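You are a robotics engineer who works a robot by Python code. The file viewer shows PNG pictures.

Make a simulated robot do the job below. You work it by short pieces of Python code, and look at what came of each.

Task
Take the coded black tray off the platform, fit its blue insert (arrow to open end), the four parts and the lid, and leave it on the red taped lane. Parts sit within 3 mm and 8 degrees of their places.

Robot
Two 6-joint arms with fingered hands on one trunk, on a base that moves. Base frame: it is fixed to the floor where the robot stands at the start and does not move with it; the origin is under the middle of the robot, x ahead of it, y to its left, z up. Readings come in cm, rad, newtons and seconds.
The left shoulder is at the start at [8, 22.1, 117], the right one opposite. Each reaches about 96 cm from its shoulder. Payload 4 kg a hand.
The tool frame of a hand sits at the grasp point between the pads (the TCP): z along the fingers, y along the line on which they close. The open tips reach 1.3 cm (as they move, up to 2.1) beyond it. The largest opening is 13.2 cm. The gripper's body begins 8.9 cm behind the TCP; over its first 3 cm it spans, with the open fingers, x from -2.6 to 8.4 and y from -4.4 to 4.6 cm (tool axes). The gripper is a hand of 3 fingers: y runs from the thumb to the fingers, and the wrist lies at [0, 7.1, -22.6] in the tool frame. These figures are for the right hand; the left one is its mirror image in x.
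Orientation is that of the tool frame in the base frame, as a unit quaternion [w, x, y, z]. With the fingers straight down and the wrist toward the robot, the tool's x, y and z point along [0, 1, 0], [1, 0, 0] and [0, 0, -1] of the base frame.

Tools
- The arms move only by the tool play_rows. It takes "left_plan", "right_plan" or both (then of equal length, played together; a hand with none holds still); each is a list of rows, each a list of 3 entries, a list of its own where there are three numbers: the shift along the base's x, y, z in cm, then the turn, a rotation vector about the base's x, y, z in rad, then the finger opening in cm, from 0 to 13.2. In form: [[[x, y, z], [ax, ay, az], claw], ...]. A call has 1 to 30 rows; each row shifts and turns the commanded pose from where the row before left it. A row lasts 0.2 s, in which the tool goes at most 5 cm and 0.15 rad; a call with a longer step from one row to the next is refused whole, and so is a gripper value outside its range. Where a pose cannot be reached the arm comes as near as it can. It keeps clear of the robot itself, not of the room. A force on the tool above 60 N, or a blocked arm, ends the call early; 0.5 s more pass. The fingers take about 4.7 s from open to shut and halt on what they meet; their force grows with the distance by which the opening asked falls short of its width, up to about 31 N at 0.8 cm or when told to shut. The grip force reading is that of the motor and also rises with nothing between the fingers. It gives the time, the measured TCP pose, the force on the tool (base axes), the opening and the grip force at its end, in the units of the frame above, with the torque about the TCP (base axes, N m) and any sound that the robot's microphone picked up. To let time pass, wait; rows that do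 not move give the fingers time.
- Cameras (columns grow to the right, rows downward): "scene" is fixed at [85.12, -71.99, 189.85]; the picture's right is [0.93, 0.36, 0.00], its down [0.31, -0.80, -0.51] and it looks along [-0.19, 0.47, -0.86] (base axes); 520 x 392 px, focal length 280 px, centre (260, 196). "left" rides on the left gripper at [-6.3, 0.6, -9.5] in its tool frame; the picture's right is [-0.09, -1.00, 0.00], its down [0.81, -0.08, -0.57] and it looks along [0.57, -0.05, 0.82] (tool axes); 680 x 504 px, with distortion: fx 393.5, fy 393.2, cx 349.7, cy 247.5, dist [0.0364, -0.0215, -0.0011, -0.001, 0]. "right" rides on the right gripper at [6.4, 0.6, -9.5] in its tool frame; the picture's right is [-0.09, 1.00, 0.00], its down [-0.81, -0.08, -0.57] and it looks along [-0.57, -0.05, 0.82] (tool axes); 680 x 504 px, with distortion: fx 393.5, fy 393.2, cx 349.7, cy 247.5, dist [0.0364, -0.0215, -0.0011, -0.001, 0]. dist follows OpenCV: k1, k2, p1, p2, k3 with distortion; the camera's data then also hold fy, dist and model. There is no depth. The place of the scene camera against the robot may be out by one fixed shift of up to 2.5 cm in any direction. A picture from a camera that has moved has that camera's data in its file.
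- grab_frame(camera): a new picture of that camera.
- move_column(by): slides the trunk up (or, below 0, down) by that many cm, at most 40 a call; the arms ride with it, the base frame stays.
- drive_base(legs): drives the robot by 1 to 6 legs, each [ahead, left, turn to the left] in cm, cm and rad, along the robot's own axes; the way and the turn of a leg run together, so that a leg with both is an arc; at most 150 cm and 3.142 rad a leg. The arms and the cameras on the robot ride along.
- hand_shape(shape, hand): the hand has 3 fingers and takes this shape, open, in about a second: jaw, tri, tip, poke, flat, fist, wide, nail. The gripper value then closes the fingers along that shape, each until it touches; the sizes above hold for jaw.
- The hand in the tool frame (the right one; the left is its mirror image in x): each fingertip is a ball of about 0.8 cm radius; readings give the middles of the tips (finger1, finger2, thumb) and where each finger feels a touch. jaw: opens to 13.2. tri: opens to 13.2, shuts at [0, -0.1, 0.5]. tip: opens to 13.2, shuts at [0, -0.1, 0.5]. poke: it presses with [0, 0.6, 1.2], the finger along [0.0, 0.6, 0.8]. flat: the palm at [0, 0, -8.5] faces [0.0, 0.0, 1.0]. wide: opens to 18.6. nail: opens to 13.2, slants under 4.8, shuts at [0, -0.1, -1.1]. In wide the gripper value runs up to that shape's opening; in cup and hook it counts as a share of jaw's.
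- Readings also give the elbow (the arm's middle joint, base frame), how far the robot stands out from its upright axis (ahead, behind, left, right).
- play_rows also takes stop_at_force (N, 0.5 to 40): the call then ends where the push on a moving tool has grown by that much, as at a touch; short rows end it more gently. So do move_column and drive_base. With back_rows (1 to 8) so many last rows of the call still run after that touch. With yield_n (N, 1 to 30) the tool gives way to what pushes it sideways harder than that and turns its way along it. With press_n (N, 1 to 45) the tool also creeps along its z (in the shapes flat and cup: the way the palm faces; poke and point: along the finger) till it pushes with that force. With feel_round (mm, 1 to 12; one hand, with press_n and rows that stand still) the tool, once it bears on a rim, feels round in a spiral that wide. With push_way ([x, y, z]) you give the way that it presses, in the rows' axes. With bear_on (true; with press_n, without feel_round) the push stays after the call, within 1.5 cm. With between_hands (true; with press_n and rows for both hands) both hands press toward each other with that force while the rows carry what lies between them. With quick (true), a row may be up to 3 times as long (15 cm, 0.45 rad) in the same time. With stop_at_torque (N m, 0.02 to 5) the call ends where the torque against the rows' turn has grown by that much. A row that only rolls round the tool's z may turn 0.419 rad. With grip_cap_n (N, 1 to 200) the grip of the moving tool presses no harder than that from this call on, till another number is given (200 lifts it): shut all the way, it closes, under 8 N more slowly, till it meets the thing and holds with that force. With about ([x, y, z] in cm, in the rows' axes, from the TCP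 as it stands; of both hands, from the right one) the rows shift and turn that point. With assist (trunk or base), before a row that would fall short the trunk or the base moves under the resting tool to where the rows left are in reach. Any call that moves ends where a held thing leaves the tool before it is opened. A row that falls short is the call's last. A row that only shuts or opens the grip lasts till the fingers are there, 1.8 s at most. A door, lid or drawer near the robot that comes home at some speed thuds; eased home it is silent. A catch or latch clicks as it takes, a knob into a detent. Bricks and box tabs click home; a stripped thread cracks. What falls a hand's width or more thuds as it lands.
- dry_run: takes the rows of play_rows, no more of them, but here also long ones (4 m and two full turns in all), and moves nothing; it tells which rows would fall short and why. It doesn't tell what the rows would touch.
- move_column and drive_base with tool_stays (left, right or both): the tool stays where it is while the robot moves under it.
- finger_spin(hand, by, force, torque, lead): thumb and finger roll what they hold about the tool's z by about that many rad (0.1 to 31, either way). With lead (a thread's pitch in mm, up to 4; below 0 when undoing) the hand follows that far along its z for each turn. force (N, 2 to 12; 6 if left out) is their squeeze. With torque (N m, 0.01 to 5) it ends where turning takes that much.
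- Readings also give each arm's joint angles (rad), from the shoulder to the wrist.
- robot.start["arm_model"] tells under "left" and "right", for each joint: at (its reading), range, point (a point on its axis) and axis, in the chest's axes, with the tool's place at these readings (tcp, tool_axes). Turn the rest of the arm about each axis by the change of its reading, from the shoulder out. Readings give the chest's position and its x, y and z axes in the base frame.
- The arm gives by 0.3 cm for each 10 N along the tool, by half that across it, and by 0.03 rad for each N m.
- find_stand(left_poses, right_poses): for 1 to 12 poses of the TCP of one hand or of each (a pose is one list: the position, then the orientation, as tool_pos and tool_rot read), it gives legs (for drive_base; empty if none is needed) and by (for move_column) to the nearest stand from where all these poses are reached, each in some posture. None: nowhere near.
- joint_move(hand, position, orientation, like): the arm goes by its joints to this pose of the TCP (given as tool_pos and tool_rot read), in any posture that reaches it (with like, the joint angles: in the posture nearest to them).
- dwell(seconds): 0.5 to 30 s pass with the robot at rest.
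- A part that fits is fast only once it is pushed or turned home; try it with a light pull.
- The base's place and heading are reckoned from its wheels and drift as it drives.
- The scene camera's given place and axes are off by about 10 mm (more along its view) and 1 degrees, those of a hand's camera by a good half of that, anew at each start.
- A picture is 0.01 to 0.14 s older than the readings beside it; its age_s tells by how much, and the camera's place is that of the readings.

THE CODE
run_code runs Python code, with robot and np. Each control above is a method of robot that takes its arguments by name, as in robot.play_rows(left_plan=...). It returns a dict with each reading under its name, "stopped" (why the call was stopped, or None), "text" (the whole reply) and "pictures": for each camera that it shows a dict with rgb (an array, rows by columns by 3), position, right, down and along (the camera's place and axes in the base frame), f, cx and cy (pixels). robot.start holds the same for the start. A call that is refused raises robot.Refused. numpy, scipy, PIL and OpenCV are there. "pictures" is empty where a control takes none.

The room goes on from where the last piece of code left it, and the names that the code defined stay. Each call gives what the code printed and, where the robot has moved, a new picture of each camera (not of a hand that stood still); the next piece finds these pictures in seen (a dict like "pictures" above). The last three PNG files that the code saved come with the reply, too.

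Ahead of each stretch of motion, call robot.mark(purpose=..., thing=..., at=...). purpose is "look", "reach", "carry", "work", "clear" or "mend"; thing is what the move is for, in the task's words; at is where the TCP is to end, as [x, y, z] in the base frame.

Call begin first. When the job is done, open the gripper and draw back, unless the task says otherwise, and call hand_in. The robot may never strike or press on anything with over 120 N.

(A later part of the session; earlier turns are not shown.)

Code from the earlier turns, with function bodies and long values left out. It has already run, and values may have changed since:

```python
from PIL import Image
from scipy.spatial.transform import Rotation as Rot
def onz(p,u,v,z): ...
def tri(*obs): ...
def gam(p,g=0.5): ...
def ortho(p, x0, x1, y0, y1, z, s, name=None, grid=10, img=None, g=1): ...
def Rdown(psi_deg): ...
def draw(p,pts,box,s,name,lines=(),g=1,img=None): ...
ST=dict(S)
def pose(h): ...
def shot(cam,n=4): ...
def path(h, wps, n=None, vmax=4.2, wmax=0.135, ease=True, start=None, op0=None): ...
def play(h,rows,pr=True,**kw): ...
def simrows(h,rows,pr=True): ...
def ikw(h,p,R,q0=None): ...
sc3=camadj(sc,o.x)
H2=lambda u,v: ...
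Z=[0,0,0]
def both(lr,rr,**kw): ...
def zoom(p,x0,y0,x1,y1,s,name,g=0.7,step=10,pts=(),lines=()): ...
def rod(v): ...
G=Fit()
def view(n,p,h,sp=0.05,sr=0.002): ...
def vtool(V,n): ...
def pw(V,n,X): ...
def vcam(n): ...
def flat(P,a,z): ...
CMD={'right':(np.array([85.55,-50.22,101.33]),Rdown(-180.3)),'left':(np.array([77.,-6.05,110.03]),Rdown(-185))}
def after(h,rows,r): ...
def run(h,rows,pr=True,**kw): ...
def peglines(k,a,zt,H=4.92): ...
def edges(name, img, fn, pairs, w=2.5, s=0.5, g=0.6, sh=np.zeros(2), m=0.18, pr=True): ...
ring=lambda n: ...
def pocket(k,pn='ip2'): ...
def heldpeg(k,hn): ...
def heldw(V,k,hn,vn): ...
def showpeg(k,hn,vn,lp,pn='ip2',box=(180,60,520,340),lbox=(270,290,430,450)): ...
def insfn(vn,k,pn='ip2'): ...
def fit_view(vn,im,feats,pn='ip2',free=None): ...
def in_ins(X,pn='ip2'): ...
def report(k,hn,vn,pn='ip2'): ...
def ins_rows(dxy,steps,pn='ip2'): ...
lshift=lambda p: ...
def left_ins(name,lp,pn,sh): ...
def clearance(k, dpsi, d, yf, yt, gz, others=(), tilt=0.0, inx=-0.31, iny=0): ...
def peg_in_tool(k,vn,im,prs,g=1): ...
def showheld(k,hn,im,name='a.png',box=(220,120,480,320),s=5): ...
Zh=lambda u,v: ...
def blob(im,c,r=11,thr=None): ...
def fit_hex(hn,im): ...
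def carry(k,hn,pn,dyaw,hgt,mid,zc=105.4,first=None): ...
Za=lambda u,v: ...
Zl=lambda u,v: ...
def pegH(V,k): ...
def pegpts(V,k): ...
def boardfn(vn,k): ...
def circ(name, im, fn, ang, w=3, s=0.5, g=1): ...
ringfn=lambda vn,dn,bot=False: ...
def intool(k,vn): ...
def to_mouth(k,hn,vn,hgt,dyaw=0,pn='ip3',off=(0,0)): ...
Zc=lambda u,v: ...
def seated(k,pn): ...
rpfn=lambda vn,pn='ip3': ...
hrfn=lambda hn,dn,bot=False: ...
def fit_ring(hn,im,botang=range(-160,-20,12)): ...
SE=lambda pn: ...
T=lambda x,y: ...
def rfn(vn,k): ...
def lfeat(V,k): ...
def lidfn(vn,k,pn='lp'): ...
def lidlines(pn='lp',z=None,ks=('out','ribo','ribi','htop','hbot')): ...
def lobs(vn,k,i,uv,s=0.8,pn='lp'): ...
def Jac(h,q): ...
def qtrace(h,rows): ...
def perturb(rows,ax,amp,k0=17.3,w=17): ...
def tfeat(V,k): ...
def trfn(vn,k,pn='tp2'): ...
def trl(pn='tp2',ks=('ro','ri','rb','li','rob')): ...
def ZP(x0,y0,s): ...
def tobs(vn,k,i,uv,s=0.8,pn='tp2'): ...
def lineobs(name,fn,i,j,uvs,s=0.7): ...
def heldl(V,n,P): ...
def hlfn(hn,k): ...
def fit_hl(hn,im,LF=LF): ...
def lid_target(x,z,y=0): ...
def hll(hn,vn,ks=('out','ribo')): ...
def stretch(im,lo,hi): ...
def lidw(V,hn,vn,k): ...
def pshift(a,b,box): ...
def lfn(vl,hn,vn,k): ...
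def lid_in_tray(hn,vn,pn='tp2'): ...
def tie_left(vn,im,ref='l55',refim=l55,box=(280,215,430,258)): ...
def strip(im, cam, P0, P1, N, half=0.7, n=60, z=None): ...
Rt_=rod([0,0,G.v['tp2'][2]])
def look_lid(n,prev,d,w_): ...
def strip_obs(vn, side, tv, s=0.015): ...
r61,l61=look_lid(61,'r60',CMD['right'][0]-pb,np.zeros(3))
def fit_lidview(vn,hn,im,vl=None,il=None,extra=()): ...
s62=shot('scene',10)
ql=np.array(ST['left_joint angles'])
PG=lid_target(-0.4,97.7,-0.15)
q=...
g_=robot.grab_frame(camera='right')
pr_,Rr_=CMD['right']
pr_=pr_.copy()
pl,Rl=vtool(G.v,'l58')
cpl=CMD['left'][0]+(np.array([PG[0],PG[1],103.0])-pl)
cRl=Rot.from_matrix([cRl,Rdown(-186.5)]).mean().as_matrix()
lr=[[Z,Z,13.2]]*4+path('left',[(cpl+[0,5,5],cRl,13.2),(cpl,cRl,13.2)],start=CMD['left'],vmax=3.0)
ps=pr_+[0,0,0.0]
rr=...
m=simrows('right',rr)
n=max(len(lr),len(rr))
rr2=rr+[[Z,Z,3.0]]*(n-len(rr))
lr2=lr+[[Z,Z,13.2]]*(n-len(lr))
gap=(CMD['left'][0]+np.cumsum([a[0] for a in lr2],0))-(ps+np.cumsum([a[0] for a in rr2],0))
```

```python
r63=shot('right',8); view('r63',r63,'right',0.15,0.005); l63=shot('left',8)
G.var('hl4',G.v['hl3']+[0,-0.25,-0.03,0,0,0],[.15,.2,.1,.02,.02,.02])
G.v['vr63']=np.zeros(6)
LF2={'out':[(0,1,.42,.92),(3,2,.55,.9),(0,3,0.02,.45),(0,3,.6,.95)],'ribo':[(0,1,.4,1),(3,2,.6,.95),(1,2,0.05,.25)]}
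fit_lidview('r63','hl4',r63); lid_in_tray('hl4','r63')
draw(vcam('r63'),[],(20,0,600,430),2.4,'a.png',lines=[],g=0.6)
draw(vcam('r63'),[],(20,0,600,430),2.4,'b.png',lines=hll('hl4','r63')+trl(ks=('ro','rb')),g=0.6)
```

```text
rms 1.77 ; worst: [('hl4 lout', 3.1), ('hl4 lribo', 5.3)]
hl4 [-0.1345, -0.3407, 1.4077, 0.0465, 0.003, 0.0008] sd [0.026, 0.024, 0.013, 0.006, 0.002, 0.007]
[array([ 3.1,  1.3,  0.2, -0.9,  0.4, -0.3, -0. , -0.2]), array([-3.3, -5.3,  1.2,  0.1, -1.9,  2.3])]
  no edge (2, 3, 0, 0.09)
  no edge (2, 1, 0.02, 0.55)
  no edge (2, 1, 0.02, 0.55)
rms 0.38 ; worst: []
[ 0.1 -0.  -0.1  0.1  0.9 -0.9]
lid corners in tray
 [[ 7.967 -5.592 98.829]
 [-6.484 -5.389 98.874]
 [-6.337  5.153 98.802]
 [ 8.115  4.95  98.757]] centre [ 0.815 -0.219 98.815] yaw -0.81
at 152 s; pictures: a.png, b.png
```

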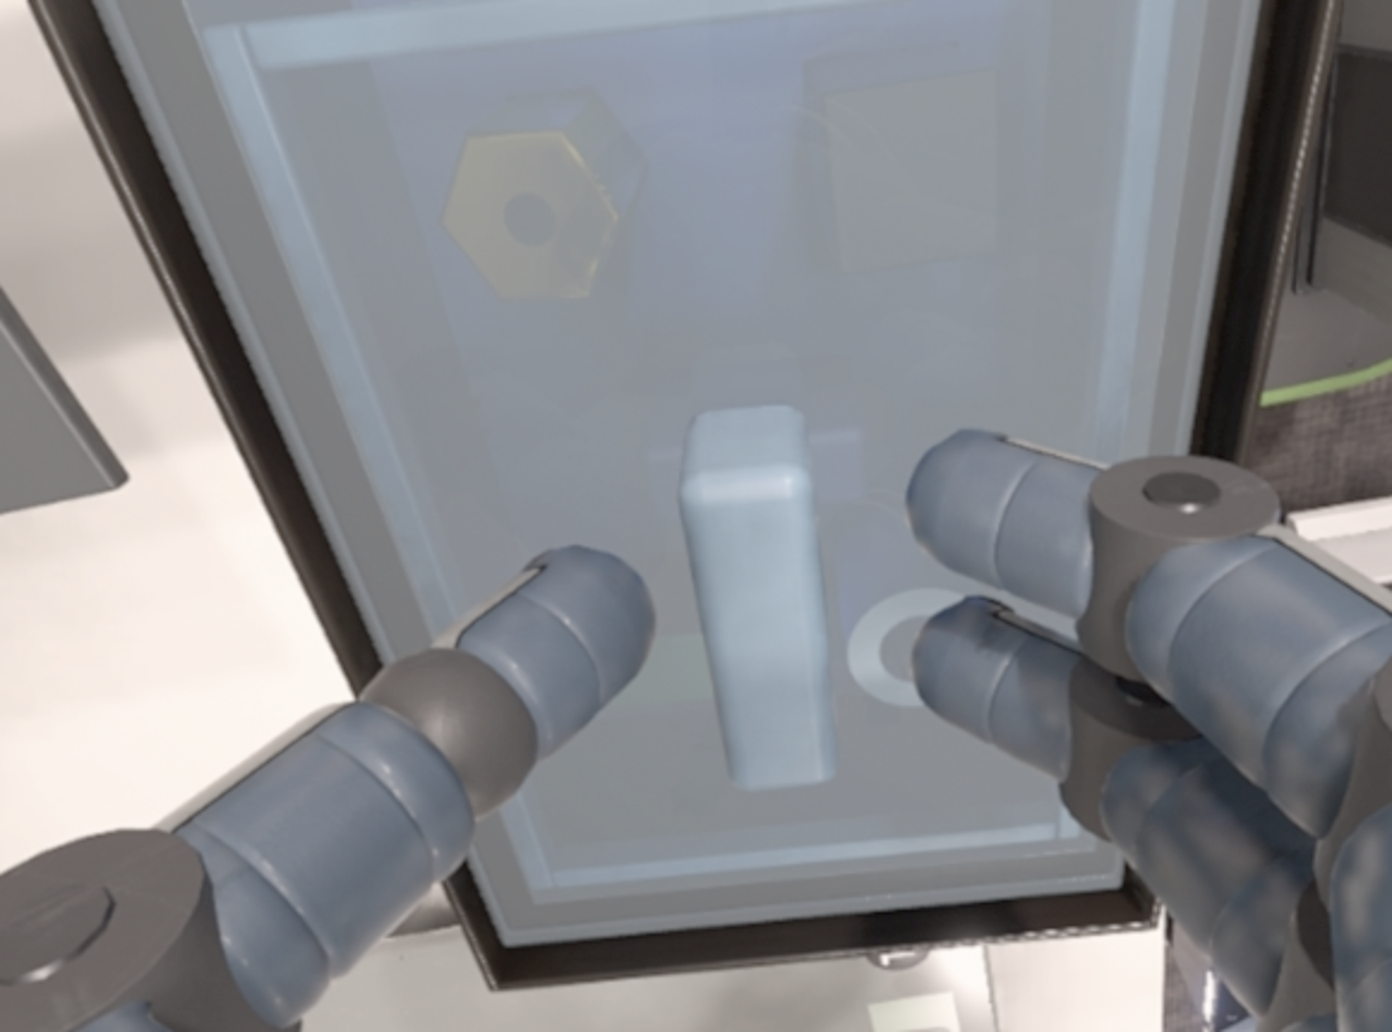

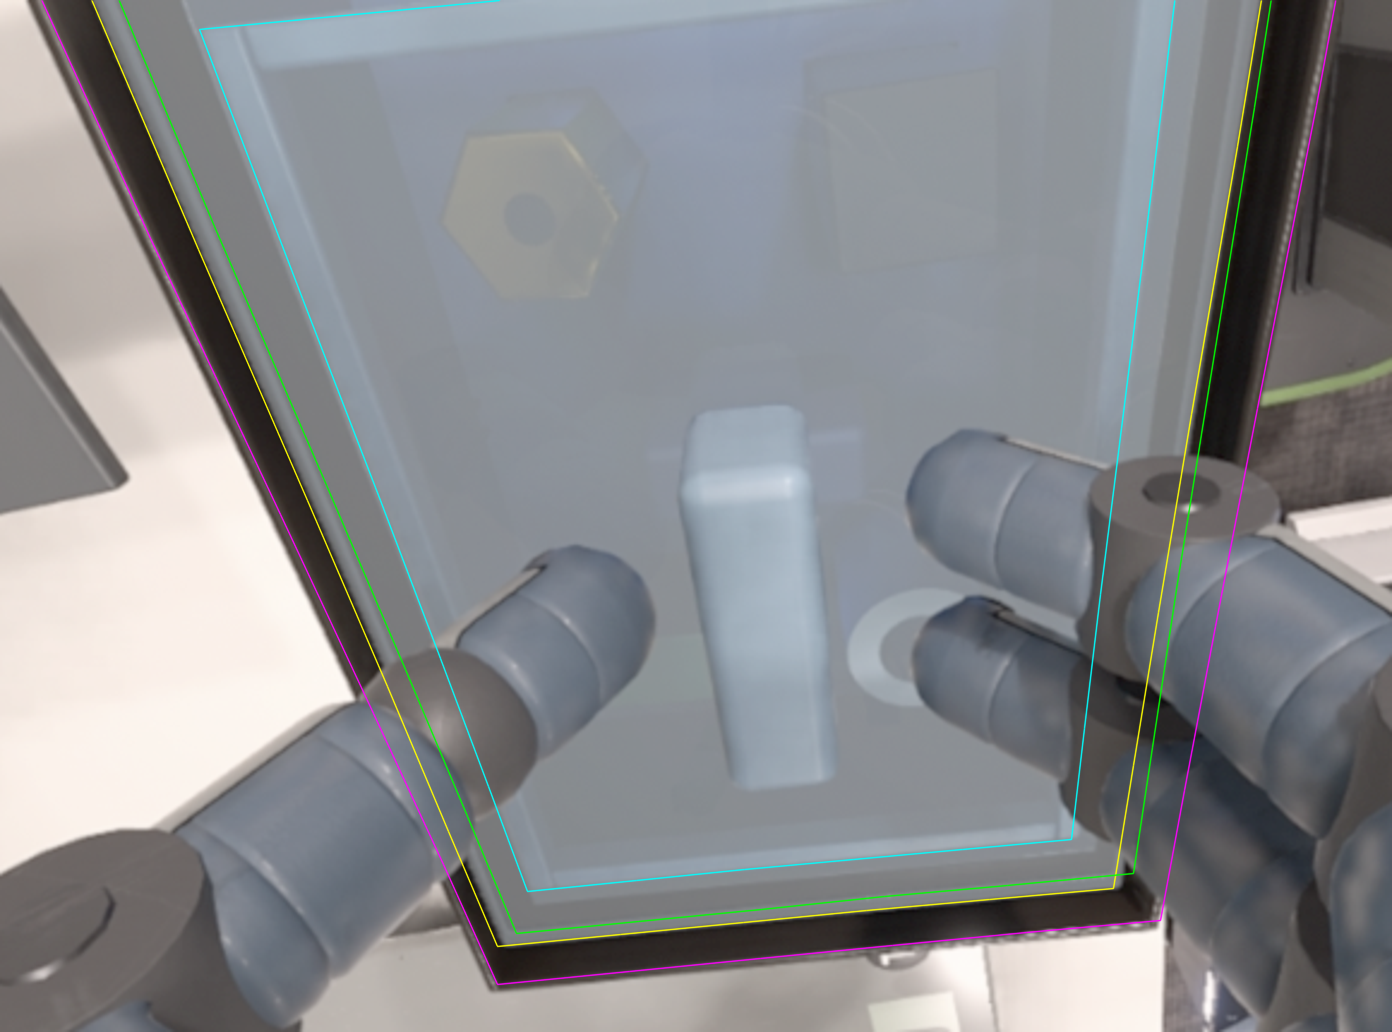

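```python
A_=ZP(20,0,2.4)
G.terms=[t for t in G.terms if not t[0].startswith(('r63','hl4'))]
def lidin(V,n,k,pn='tp2'): a=V[n]; return flat(flat(lfeat(V,k),a[:3],a[3]),V[pn],0)
def lt_fn(vn,n,k,pn='tp2'): return lambda V:pw(V,vn,lidin(V,n,k,pn))
def ltobs(vn,n,k,i,uv,s=0.7,pn='tp2'):
    fn=lt_fn(vn,n,k,pn); uv=np.array(uv,float); G.add(f'{vn} lt {k}{i}',lambda V:(fn(V)[i]-uv)/s)
G.var('lt63',[0.7,-0.1,0,98.78],[.5,.5,.05,.2])
tobs('r63','ro',2,A_(492,991)); tobs('r63','ro',1,A_(1156,926)); lineobs('r63 roN',trfn('r63','ro'),0,1,[A_(1260,398)]); lineobs('r63 roF',trfn('r63','ro'),2,3,[A_(27,0),A_(356,697)])
uv63=A_(530,220); G.add('r63 hex',lambda V:(pw(V,'r63',V['Phexin'])[0]-uv63)/1.5)
ltobs('r63','lt63','out',0,A_(502,946)); ltobs('r63','lt63','out',3,A_(1121,887)); ltobs('r63','lt63','ribo',1,A_(204,28)); ltobs('r63','lt63','ribo',0,A_(531,889)); ltobs('r63','lt63','ribo',3,A_(1075,837))
G.solve(['vr63','lt63']); G.show('vr63','lt63')
e1=edges('r63 ro',r63,trfn('r63','ro'),[(2,3,.42,.92),(2,1,.02,.55)],w=2,g=0.6,s=0.4)
e2=edges('r63 lo',r63,lt_fn('r63','lt63','out'),[(3,2,.55,.9),(0,3,0.02,.95)],w=2,g=0.6,s=0.4)
e3=edges('r63 lr',r63,lt_fn('r63','lt63','ribo'),[(0,1,.4,1),(3,2,.6,.95)],w=2,g=1,s=0.4)
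G.solve(['vr63','lt63']); G.show('vr63','lt63'); print(e1(G.v),e2(G.v),e3(G.v))
L_=[lidin(G.v,'lt63',k) for k in ('out','ribo')]
draw(vcam('r63'),[],(20,0,600,430),2.4,'b.png',lines=[np.r_[a,a[:1]] for a in L_]+trl(ks=('ro',)),g=0.6)
print('tray shift in left picture',pshift(l61,l63,(280,215,430,258)),pshift(l61,l63,(310,110,380,190)))
```

```text
rms 0.6 ; worst: []
vr63 [-0.0383, -0.126, -0.122, 0.0036, 0.0027, 0.0031] sd [0.016, 0.04, 0.02, 0.003, 0.003, 0.002]
lt63 [0.7014, -0.1093, -0.0085, 98.7313] sd [0.038, 0.018, 0.002, 0.031]
  no edge (3, 2, 0.55, 0.9)
  no edge (3, 2, 0.6, 0.95)
rms 0.66 ; worst: []
vr63 [-0.0447, -0.1207, -0.1323, 0.0043, 0.0022, 0.0027] sd [0.015, 0.039, 0.018, 0.003, 0.003, 0.002]
lt63 [0.7057, -0.1102, -0.0081, 98.7413] sd [0.036, 0.014, 0.002, 0.027]
[-0.423 -0.534 -0.327  0.265] [0.431 0.333] [-0.315 -0.385]
tray shift in left picture (array([ 1.04, -0.19], dtype=float32), 0.996) (array([ 1.17, -0.29], dtype=float32), 0.981)
at 152 s; pictures: b.png
```

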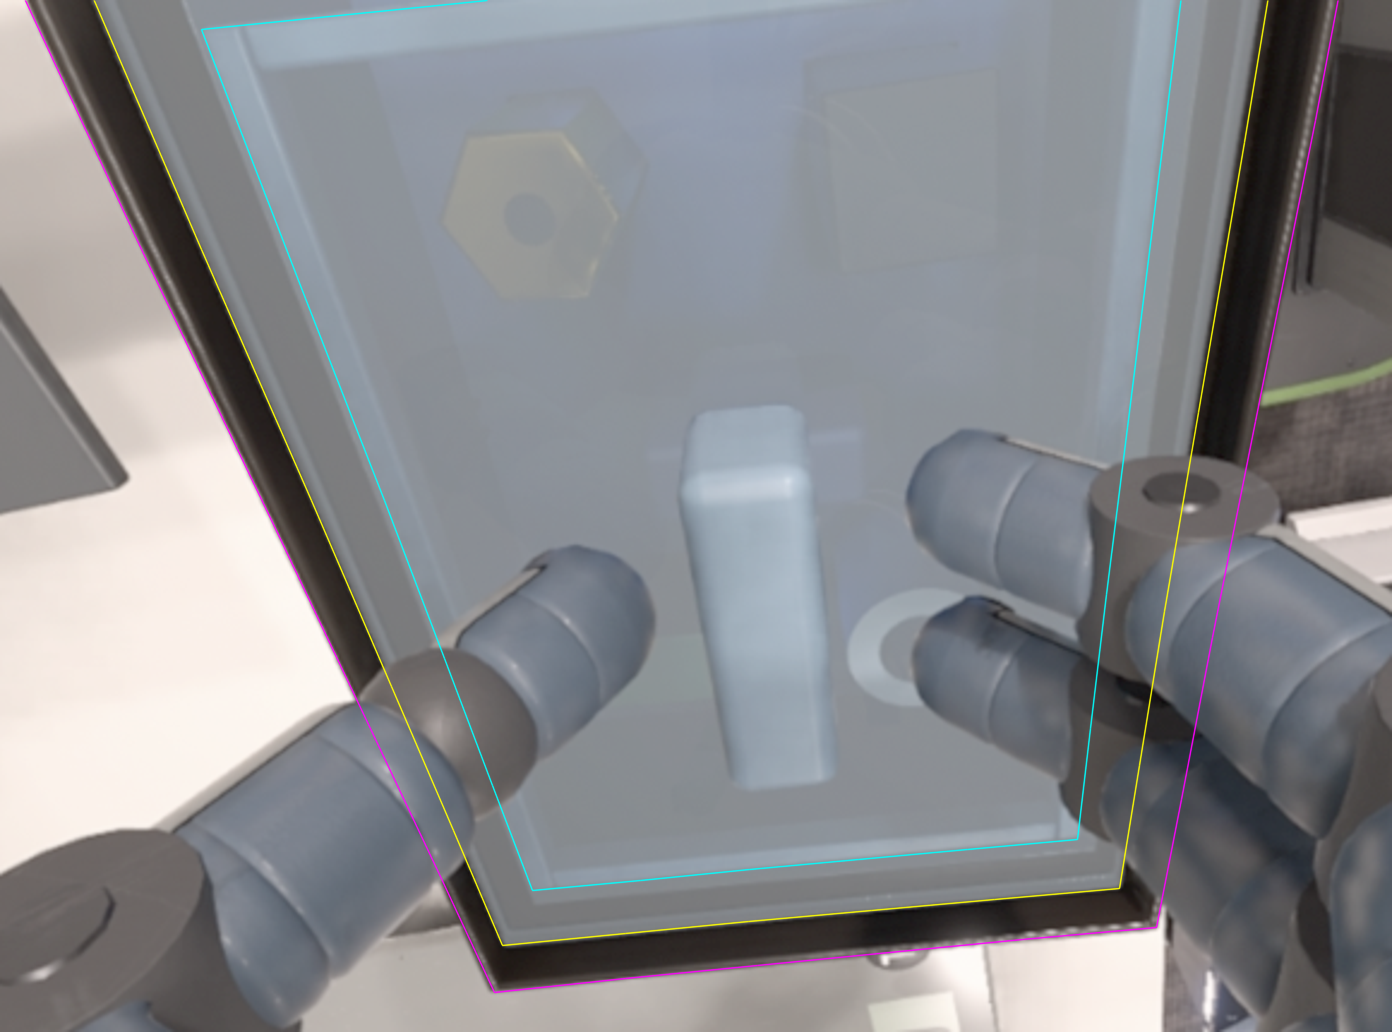

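```python
rr2[1][0][2]+=0.4
print((np.array([77.1,-26.9,100.0])+np.cumsum([a[0] for a in rr2],0))[:5].round(1))
robot.mark(purpose='reach',thing='coded black tray',at=[77.05,-27.85,97.7])
r=both(lr2,rr2); after('left',lr2,r); CMD['right']=pose('right')
l64=shot('left',10); view('l64',l64,'left',0.15,0.005); s64=shot('scene',8)
L_=[lidin(G.v,'lt63',k) for k in ('out','ribo')]
draw(vcam('l64'),[G.v['Phexin'],G.v['ringtop']],(0,0,680,504),2,'a.png',lines=[np.r_[a,a[:1]] for a in L_]+trl(ks=('ro',)),g=0.7)
```

```text
[[ 77.1 -26.9 101.3]
 [ 77.1 -27.  103.5]
 [ 77.  -29.2 105.3]
 [ 76.8 -32.9 106.7]
 [ 76.6 -36.2 107.5]]
t 155.8 stopped None chest [39.86, -11.52, 156.42]
  left [76.86, -27.88, 102.99] psi 173.7 z [ 0.007 -0.002 -1.   ] F [0.6, -0.3, 0.0] M [-0.01, 0.0, 0.0] open 13.17 gf 0.2 q [-1.045, 0.157, 0.0, 1.688, -0.557, -1.403, -2.239]
  right [72.92, -57.8, 109.86] psi 104.9 z [-0.003 -0.004 -1.   ] F [0.4, 0.6, 0.8] M [-0.01, -0.04, -0.01] open 2.93 gf 0.1 q [0.641, -0.164, 0.0, 2.253, -0.415, -1.513, -2.571]
at 156 s; pictures: scene, right, left, a.png
```

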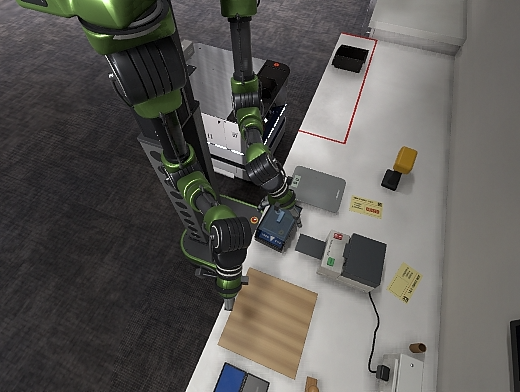

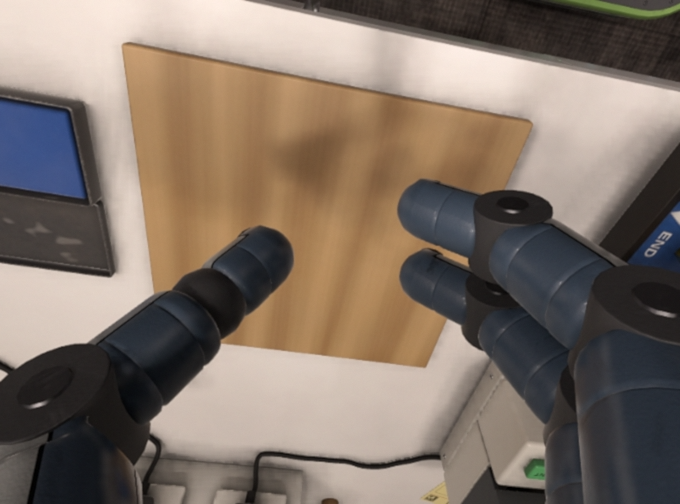

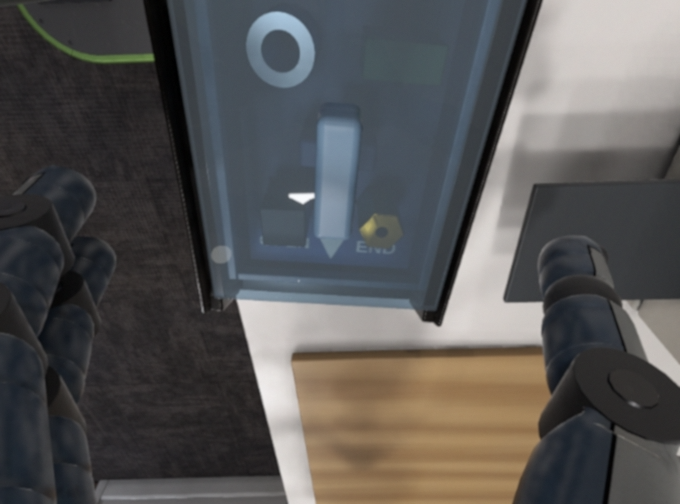

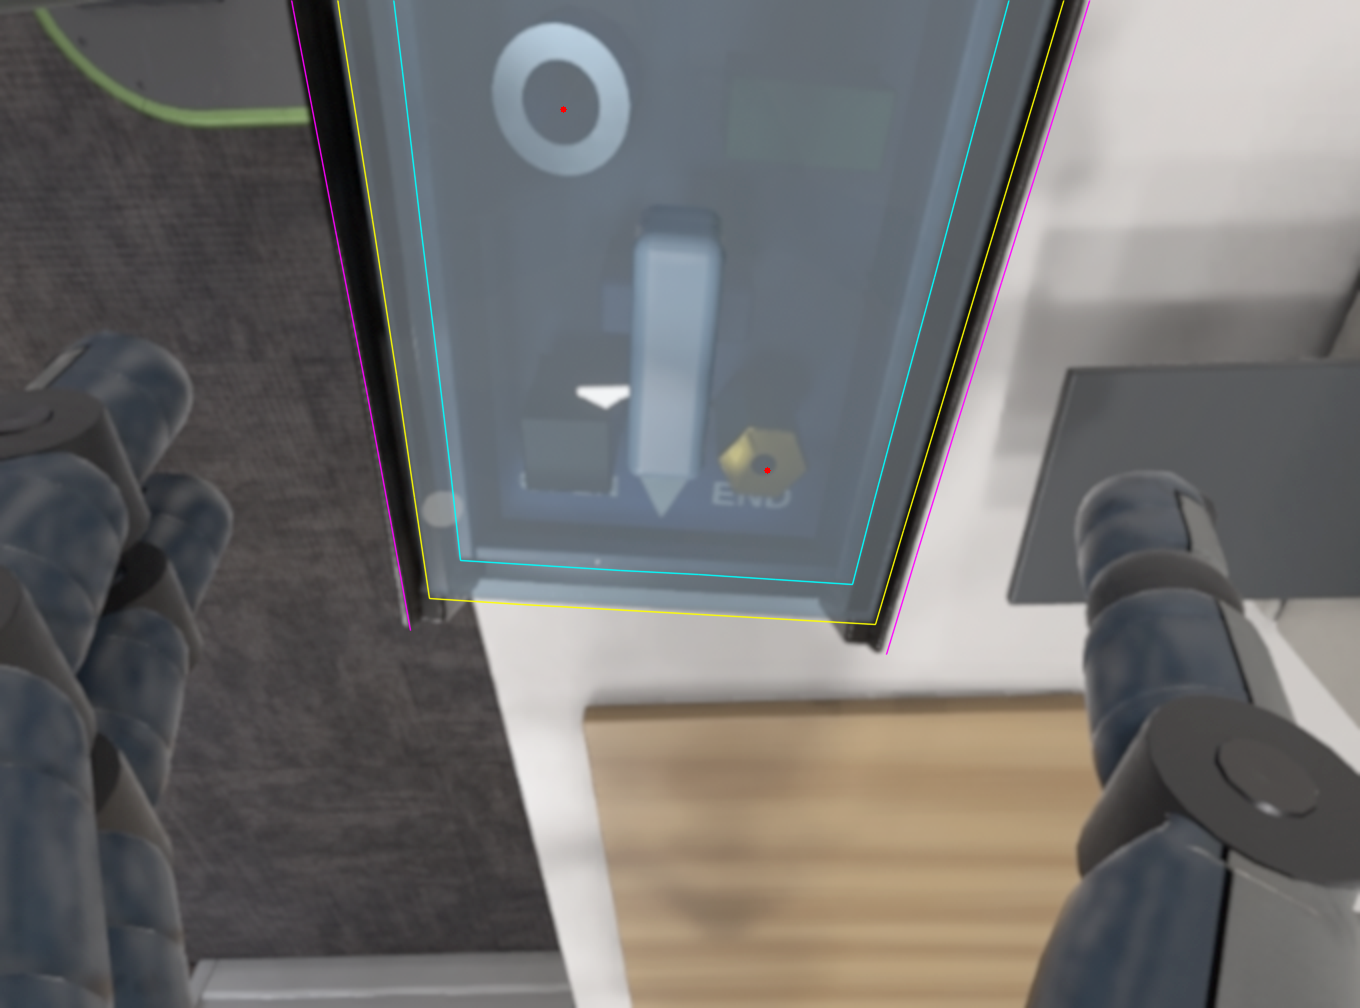

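```python
uvh=H2(763.5,463.5); uvr=H2(561,101)
G.add('l64 hex',lambda V,uv=uvh:(pw(V,'l64',V['Phexin'])[0]-uv)/1.0); G.add('l64 ring',lambda V,uv=uvr:(pw(V,'l64',V['ringtop'])[0]-uv)/1.0)
G.solve(['vl64'],False)
e1=edges('l64 ro',l64,trfn('l64','ro'),[(3,2,.05,.75),(0,1,.1,.7)],w=2.5,g=0.5,s=0.6); G.solve(['vl64']); G.show('vl64'); print(e1(G.v))
pl,Rl=vtool(G.v,'l64'); print(pl,Rl[:,2],np.degrees(np.arctan2(Rl[1,1],Rl[0,1])),'in tray',(pl-np.r_[G.v['tp2'][:2],0])@Rt_)
print(G.v['Ptongue'],G.v['Ptongue2'])
print(tri((vcam('l64'),*H2(1068,366)),(vcam('l55'),429.7,326.6)),tri((vcam('l64'),*H2(1006,604)),(vcam('l55'),424,371)))
print([pl+Rl@np.array(t) for t in ST['left_fingertips']])
```

```text
rms 1.19 ; worst: [('l64 ro', 3.4)]
vl64 [0.0429, -0.089, 0.0662, -0.0045, 0.0001, -0.0014] sd [0.034, 0.046, 0.042, 0.006, 0.005, 0.004]
[-0.507  0.479  3.426 -2.309]
[ 76.815 -27.784 103.128] [ 0.008 -0.006 -1.   ] 173.43884640247933 in tray [ -0.366   0.049 103.128]
[ 85.444 -35.746  97.131] [ 85.481 -28.849  97.218]
(array([ 85.43 , -28.924,  96.911]), [0.7624623197992206, 0.32413423015746573]) (array([ 85.546, -36.137,  96.745]), [0.010677106129084525, 0.0051736720854858465])
[array([ 69.605, -25.75 , 102.499]), array([ 69.291, -28.21 , 102.581]), array([ 84.255, -28.592, 102.742])]
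at 156 s; pictures: none, as the robot has not moved
```

```python
w_=Rot.from_matrix(Rdown(-186.55)@Rl.T).as_rotvec()*0.6
rows=[[[0.17*a,-0.03*a,-dz],(w_*a).tolist(),12.5] for a,dz in [(.4,.5),(.4,.8),(.2,1),(0,1),(0,1),(0,.7),(0,.35)]]
r=run('left',rows,stop_at_force=4)
if not r['stopped']:
    r=run('left',[[Z,Z,10.1],[Z,Z,10.1]],grip_cap_n=22); print(r['left_fingertips'],r.get('left_mean force'))
l65=shot('left',8); view('l65',l65,'left',0.15,0.005)
draw(vcam('l65'),[G.v['Phexin'],G.v['ringtop']],(0,0,680,504),2,'a.png',lines=[np.r_[a,a[:1]] for a in L_]+trl(ks=('ro',)),g=0.7)
```

```text
t 158.5 stopped None chest [39.87, -11.53, 156.42]
  left [77.06, -27.89, 97.61] psi 173.5 z [ 0.003  0.005 -1.   ] F [0.8, 0.0, -0.1] M [-0.01, 0.02, 0.02] open 12.52 gf 0.0 q [-1.042, 0.157, 0.0, 1.534, -0.574, -1.279, -2.162]
  cmd [ 77.227 -27.862  97.64 ] meas-cmd [-0.167 -0.028 -0.03 ] [ 0.003 -0.007 -0.001] touch None []
t 159.6 stopped None chest [39.91, -11.54, 156.42]
  left [77.13, -27.82, 97.62] psi 173.7 z [-0.001  0.01  -1.   ] F [0.3, -0.6, 0.0] M [-0.01, 0.18, 0.03] open 10.9 gf 22.5 q [-1.04, 0.157, 0.0, 1.532, -0.571, -1.279, -2.164]
  cmd [ 77.227 -27.862  97.64 ] meas-cmd [-0.097  0.042 -0.02 ] [ 0.007 -0.003  0.002] touch [[-1.03, 5.8, -0.46], [1.2, 5.88, -0.51], [0.01, -5.36, -1.59]] []
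[[-1.2, 6.25, 0.54], [1.15, 6.26, 0.62], [-0.04, -6.05, 0.52]] [0.26, -0.3, -0.08]
at 160 s; pictures: scene, left, a.png
```

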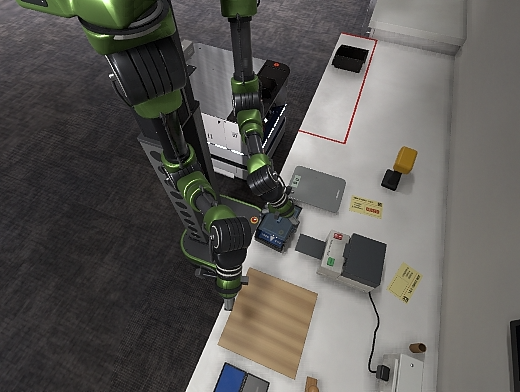

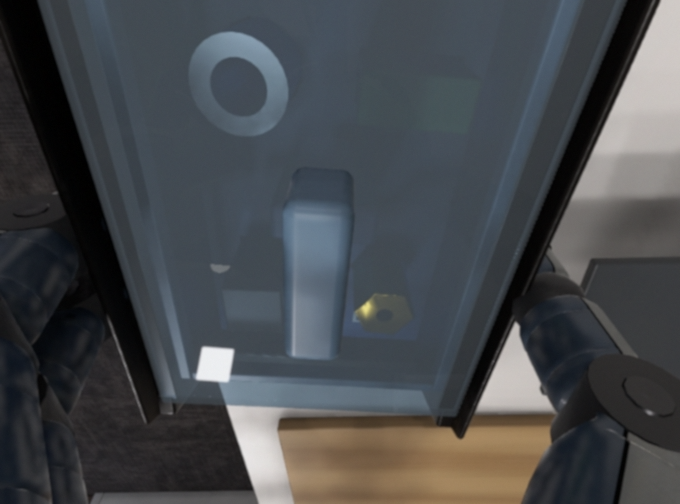

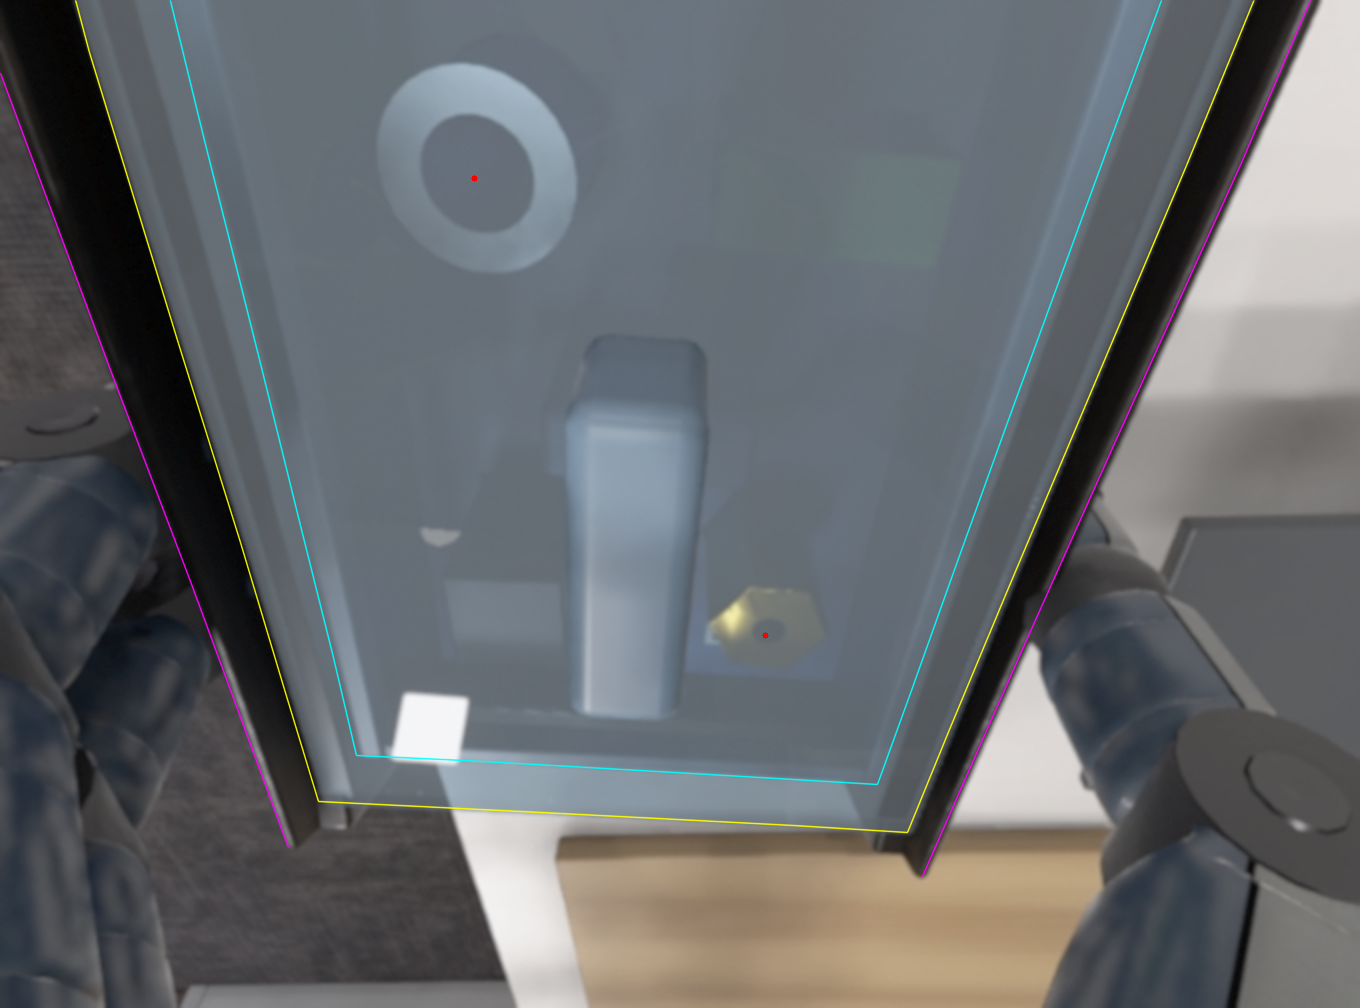

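```python
robot.mark(purpose='carry',thing='coded black tray',at=[80.3,38,97.6])
r=run('left',[[[-0.05*dz,0,dz],Z,10.1] for dz in [0.3,0.6,0.9,0.9,0.5]]); print(r['left_fingertips'])
l66=shot('left',8); view('l66',l66,'left',0.15,0.005); r66=shot('right',4)
print(pshift(l65,l66,(180,20,300,145)),pshift(l65,l66,(345,285,420,340)),pshift(l65,l66,(275,160,360,230)))
draw(vcam('l65'),[G.v['Phexin'],G.v['ringtop']],(0,0,680,504),2,'a.png',lines=[np.r_[a,a[:1]] for a in L_]+trl(ks=('ro',)),g=0.7,img=l66['rgb'])
```

```text
t 161.2 stopped None chest [39.92, -11.56, 156.41]
  left [76.96, -27.9, 100.87] psi 173.7 z [ 0.002  0.007 -1.   ] F [0.1, -0.2, -5.5] M [-0.03, -0.04, -0.05] open 10.94 gf 21.4 q [-1.045, 0.157, 0.0, 1.627, -0.562, -1.36, -2.211]
  cmd [ 77.067 -27.862 100.84 ] meas-cmd [-0.107 -0.038  0.03 ] [ 0.004 -0.006  0.002] touch [[-1.09, 5.87, -0.52], [1.21, 5.81, -0.53], [0.03, -5.39, -1.61]] []
[[-1.25, 6.07, 0.58], [1.15, 6.26, 0.62], [-0.04, -6.05, 0.52]]
(array([2.05, 0.35], dtype=float32), 0.99) (array([0.71, 0.36], dtype=float32), 0.979) (array([ 0.96, -1.15], dtype=float32), 0.987)
at 161 s; pictures: scene, left, a.png
```

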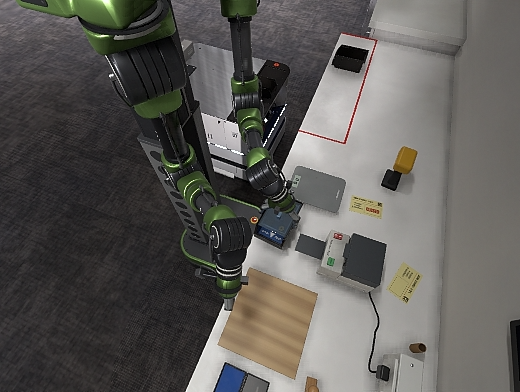

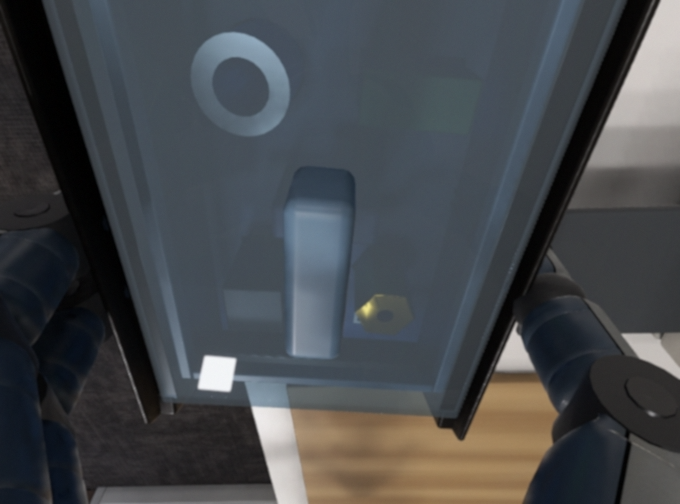

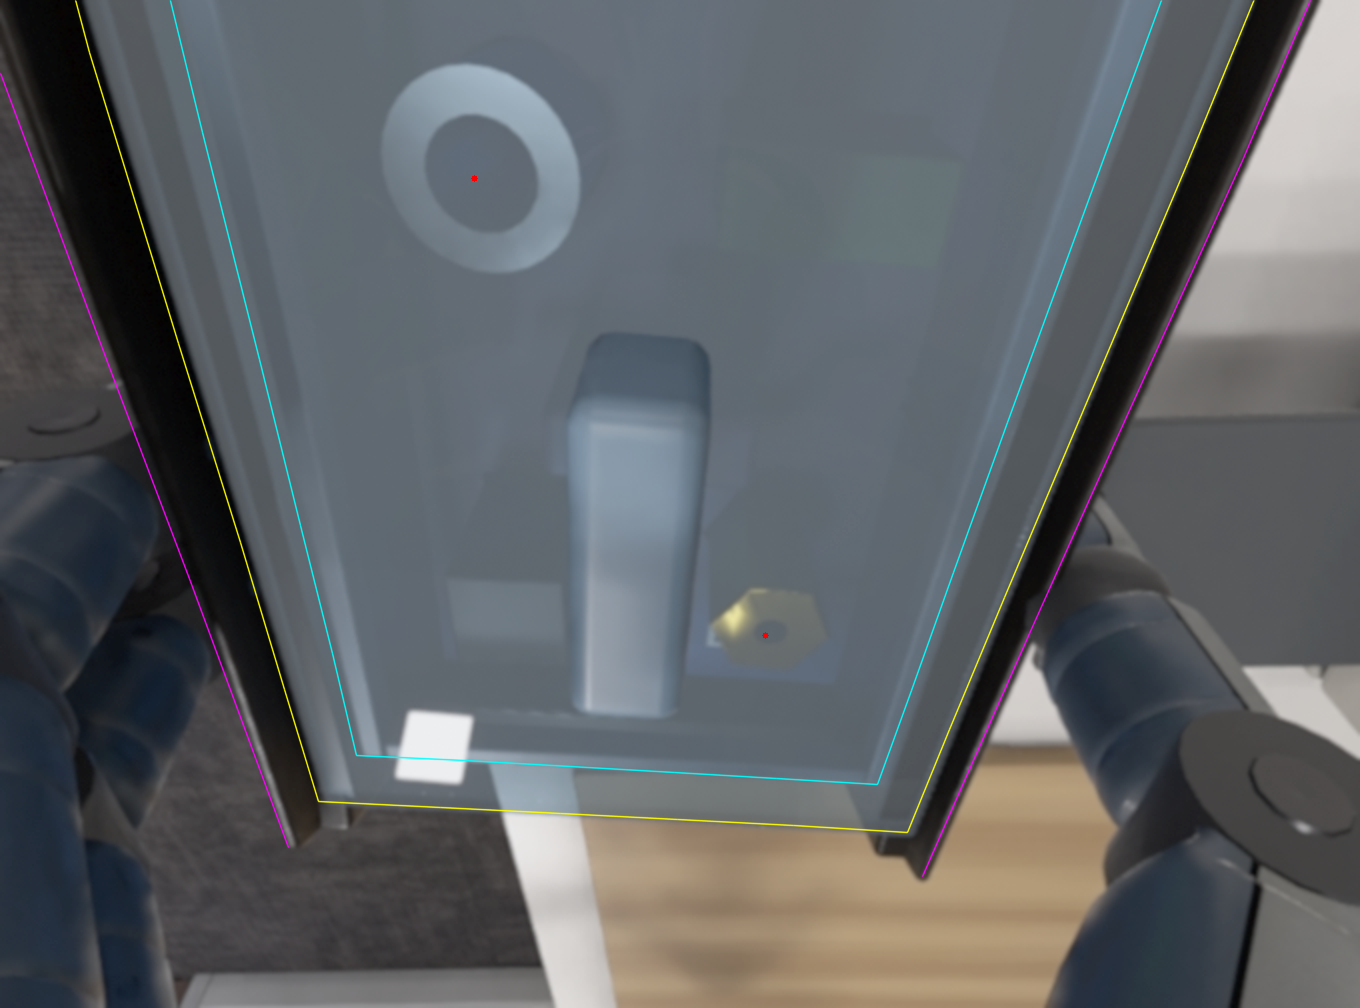

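```python
p0,R0=CMD['left']; Rz=lambda a:rod([0,0,np.radians(a)])@R0
wps=[((77,-23,104.3),Rz(5),10.1),((78.5,2,105),Rz(48),10.1),((80.2,32,103),Rz(91),10.1),((80.4,38,98.9),Rz(96.5),10.1)]
rows=path('left',wps,start=CMD['left'],vmax=2.9,wmax=0.09); print(len(rows)); m=simrows('left',rows); t=robot.dry_run(left_plan=rows)['text']; print(t.split('\n')[0]); print((p0+np.cumsum([a[0] for a in rows],0))[[0,1,2,3,4,5,-5,-4,-3,-2,-1]].round(1))
assert m>0.1 and t.startswith('every') and len(rows)<=30
r=run('left',rows)
l67=shot('left',8); view('l67',l67,'left',0.15,0.005); s67=shot('scene',10)
print(pshift(l66,l67,(275,160,360,230)))
Image.fromarray(gam(l67['rgb'],0.7)).resize((1360,1008),Image.BICUBIC).save('a.png')
zoom(s67,280,20,400,160,8,'b.png',g=0.8,step=20)
```

```text
24
margins [0.62, 0.57, 0.53, 0.48, 0.45, 0.42, 0.4, 0.39, 0.38, 0.37, 0.37, 0.39, 0.39, 0.4, 0.41, 0.43, 0.45, 0.48, 0.49, 0.5, 0.51, 0.56, 0.6, 0.63] q end [ 0.55  0.01  1.74 -0.6  -1.38 -2.12] elbow [ 51.  13. 119.]
every row is in reach
[[ 77.  -27.  101.6]
 [ 77.  -25.3 103.2]
 [ 77.  -22.7 104.3]
 [ 77.1 -19.8 104.5]
 [ 77.2 -16.9 104.7]
 [ 77.4 -13.8 104.8]
 [ 80.1  30.  103.3]
 [ 80.2  32.8 102.8]
 [ 80.3  35.4 101.2]
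 [ 80.4  37.1  99.6]
 [ 80.4  38.   98.9]]
t 166.5 stopped None chest [39.96, -11.12, 156.4]
  left [80.28, 38.21, 98.83] psi -90.2 z [-0.002 -0.002 -1.   ] F [0.3, 0.3, -5.2] M [0.0, -0.01, -0.01] open 10.88 gf 22.1 q [0.555, 0.002, 0.0, 1.756, -0.588, -1.377, -2.128]
  cmd [80.4 38.  98.9] meas-cmd [-0.12  0.21 -0.07] [ 0.002 -0.    -0.005] touch [[-1.09, 5.82, -0.49], [1.21, 5.8, -0.53], [-0.08, -5.37, -1.62]] []
(array([ 5.68, -2.02], dtype=float32), 0.926)
at 167 s; pictures: scene, left, a.png, b.png
```

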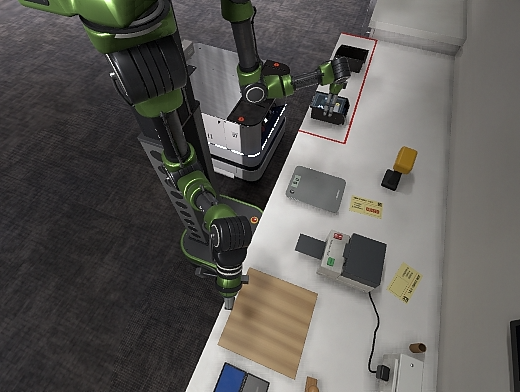

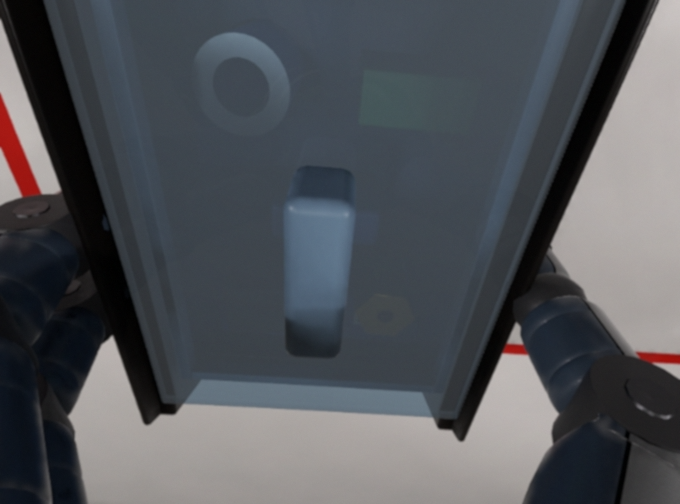

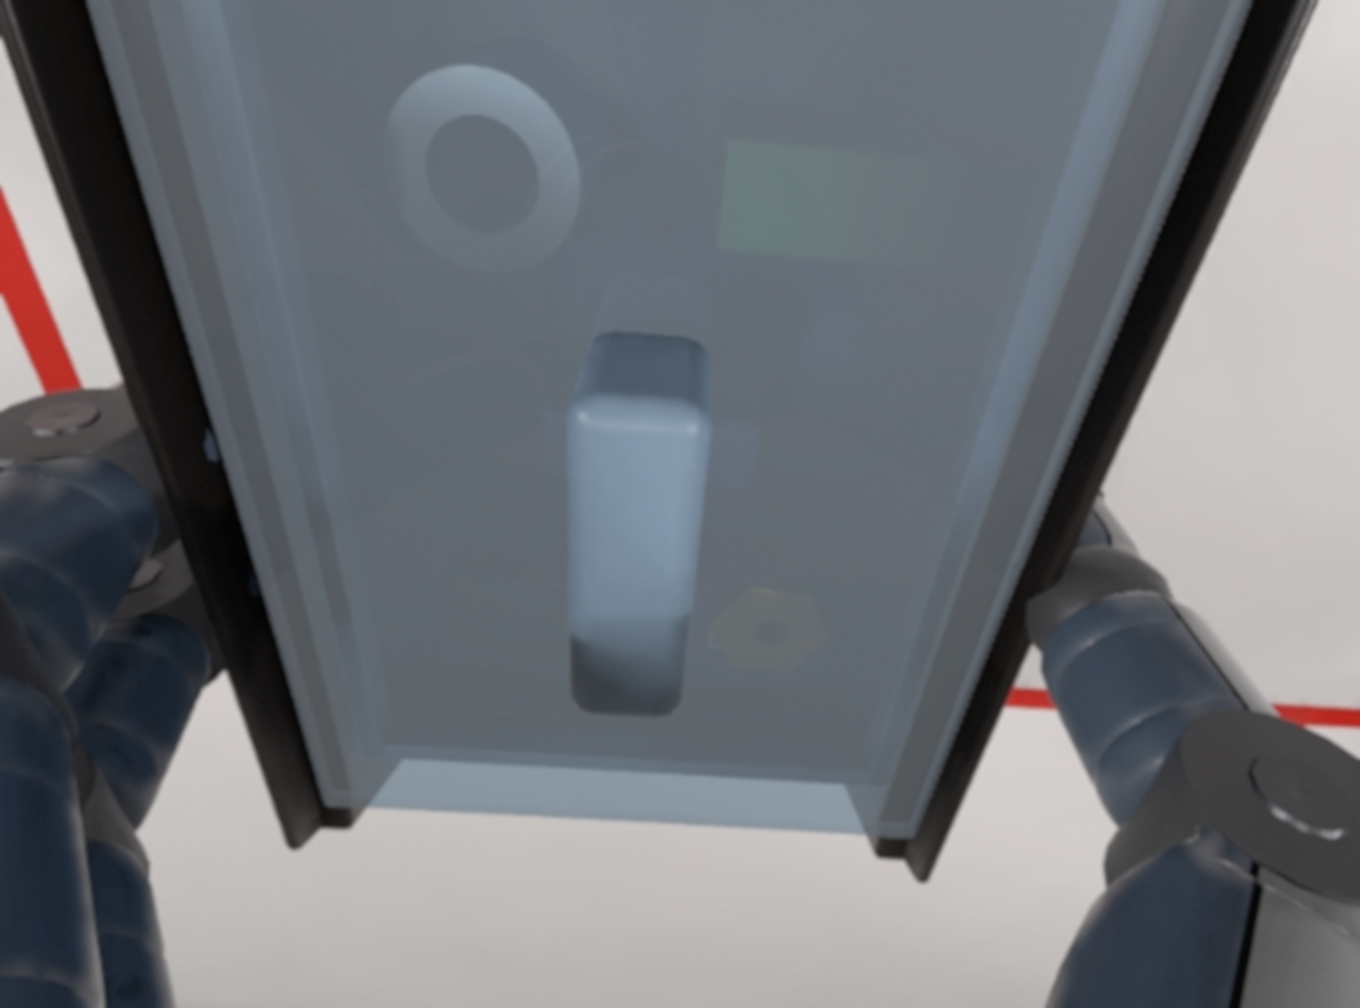

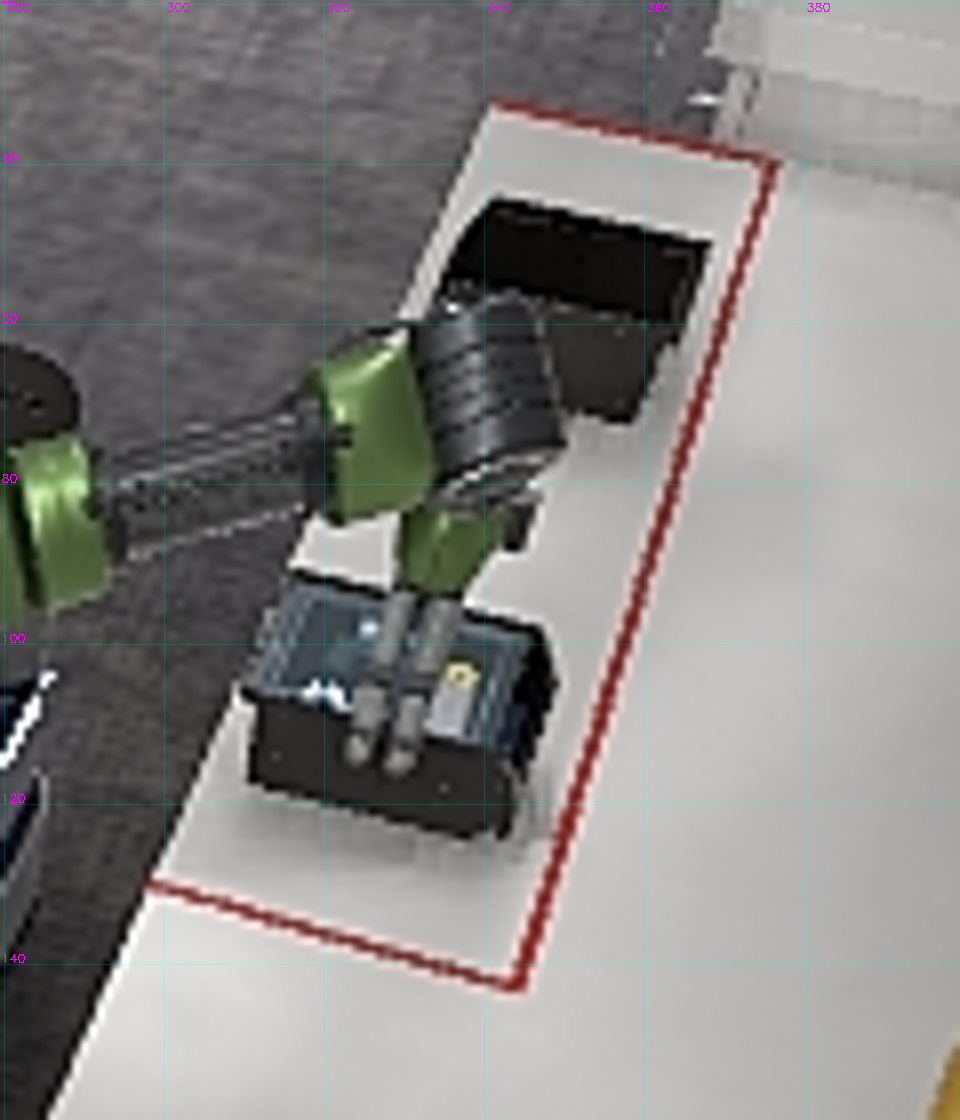

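```python
cm=vcam('l67'); tp_=[onz(cm,*H2(*uv),91.75) for uv in [(1030,689),(1320,707),(0,186),(81,386)]]; print(tp_,vtool(G.v,'l67')[0])
assert tp_[0][0]>90 and tp_[2][1]<29
r=run('left',[[[0,0,-dz],Z,10.1] for dz in [0.3,0.35,0.25]+[0.15]*7],stop_at_force=4.5)
```

```text
[array([91.545, 49.959, 91.75 ]), array([91.61 , 59.174, 91.75 ]), array([78.605, 24.738, 91.75 ]), array([83.067, 24.689, 91.75 ])] [80.2   38.193 98.972]
t 168.8 stopped stopped in row 9 (left hand): the force on the tool changed by as much as was asked; the commanded pose now lies on the row's line, as far along as the tool got chest [39.93, -11.14, 156.39]
  left [80.31, 38.16, 97.61] psi -90.2 z [-0.004 -0.004 -1.   ] F [-0.3, 0.1, -2.9] M [-0.12, -0.03, -0.01] open 10.87 gf 22.0 q [0.559, 0.003, 0.0, 1.716, -0.588, -1.347, -2.11]
  cmd [80.4  38.   97.61] meas-cmd [-0.09  0.16  0.  ] [ 0.     0.002 -0.005] touch [[-1.17, 5.82, -0.57], [1.19, 5.84, -0.5], [0.01, -5.4, -1.77]] []
at 169 s; pictures: scene, left
```

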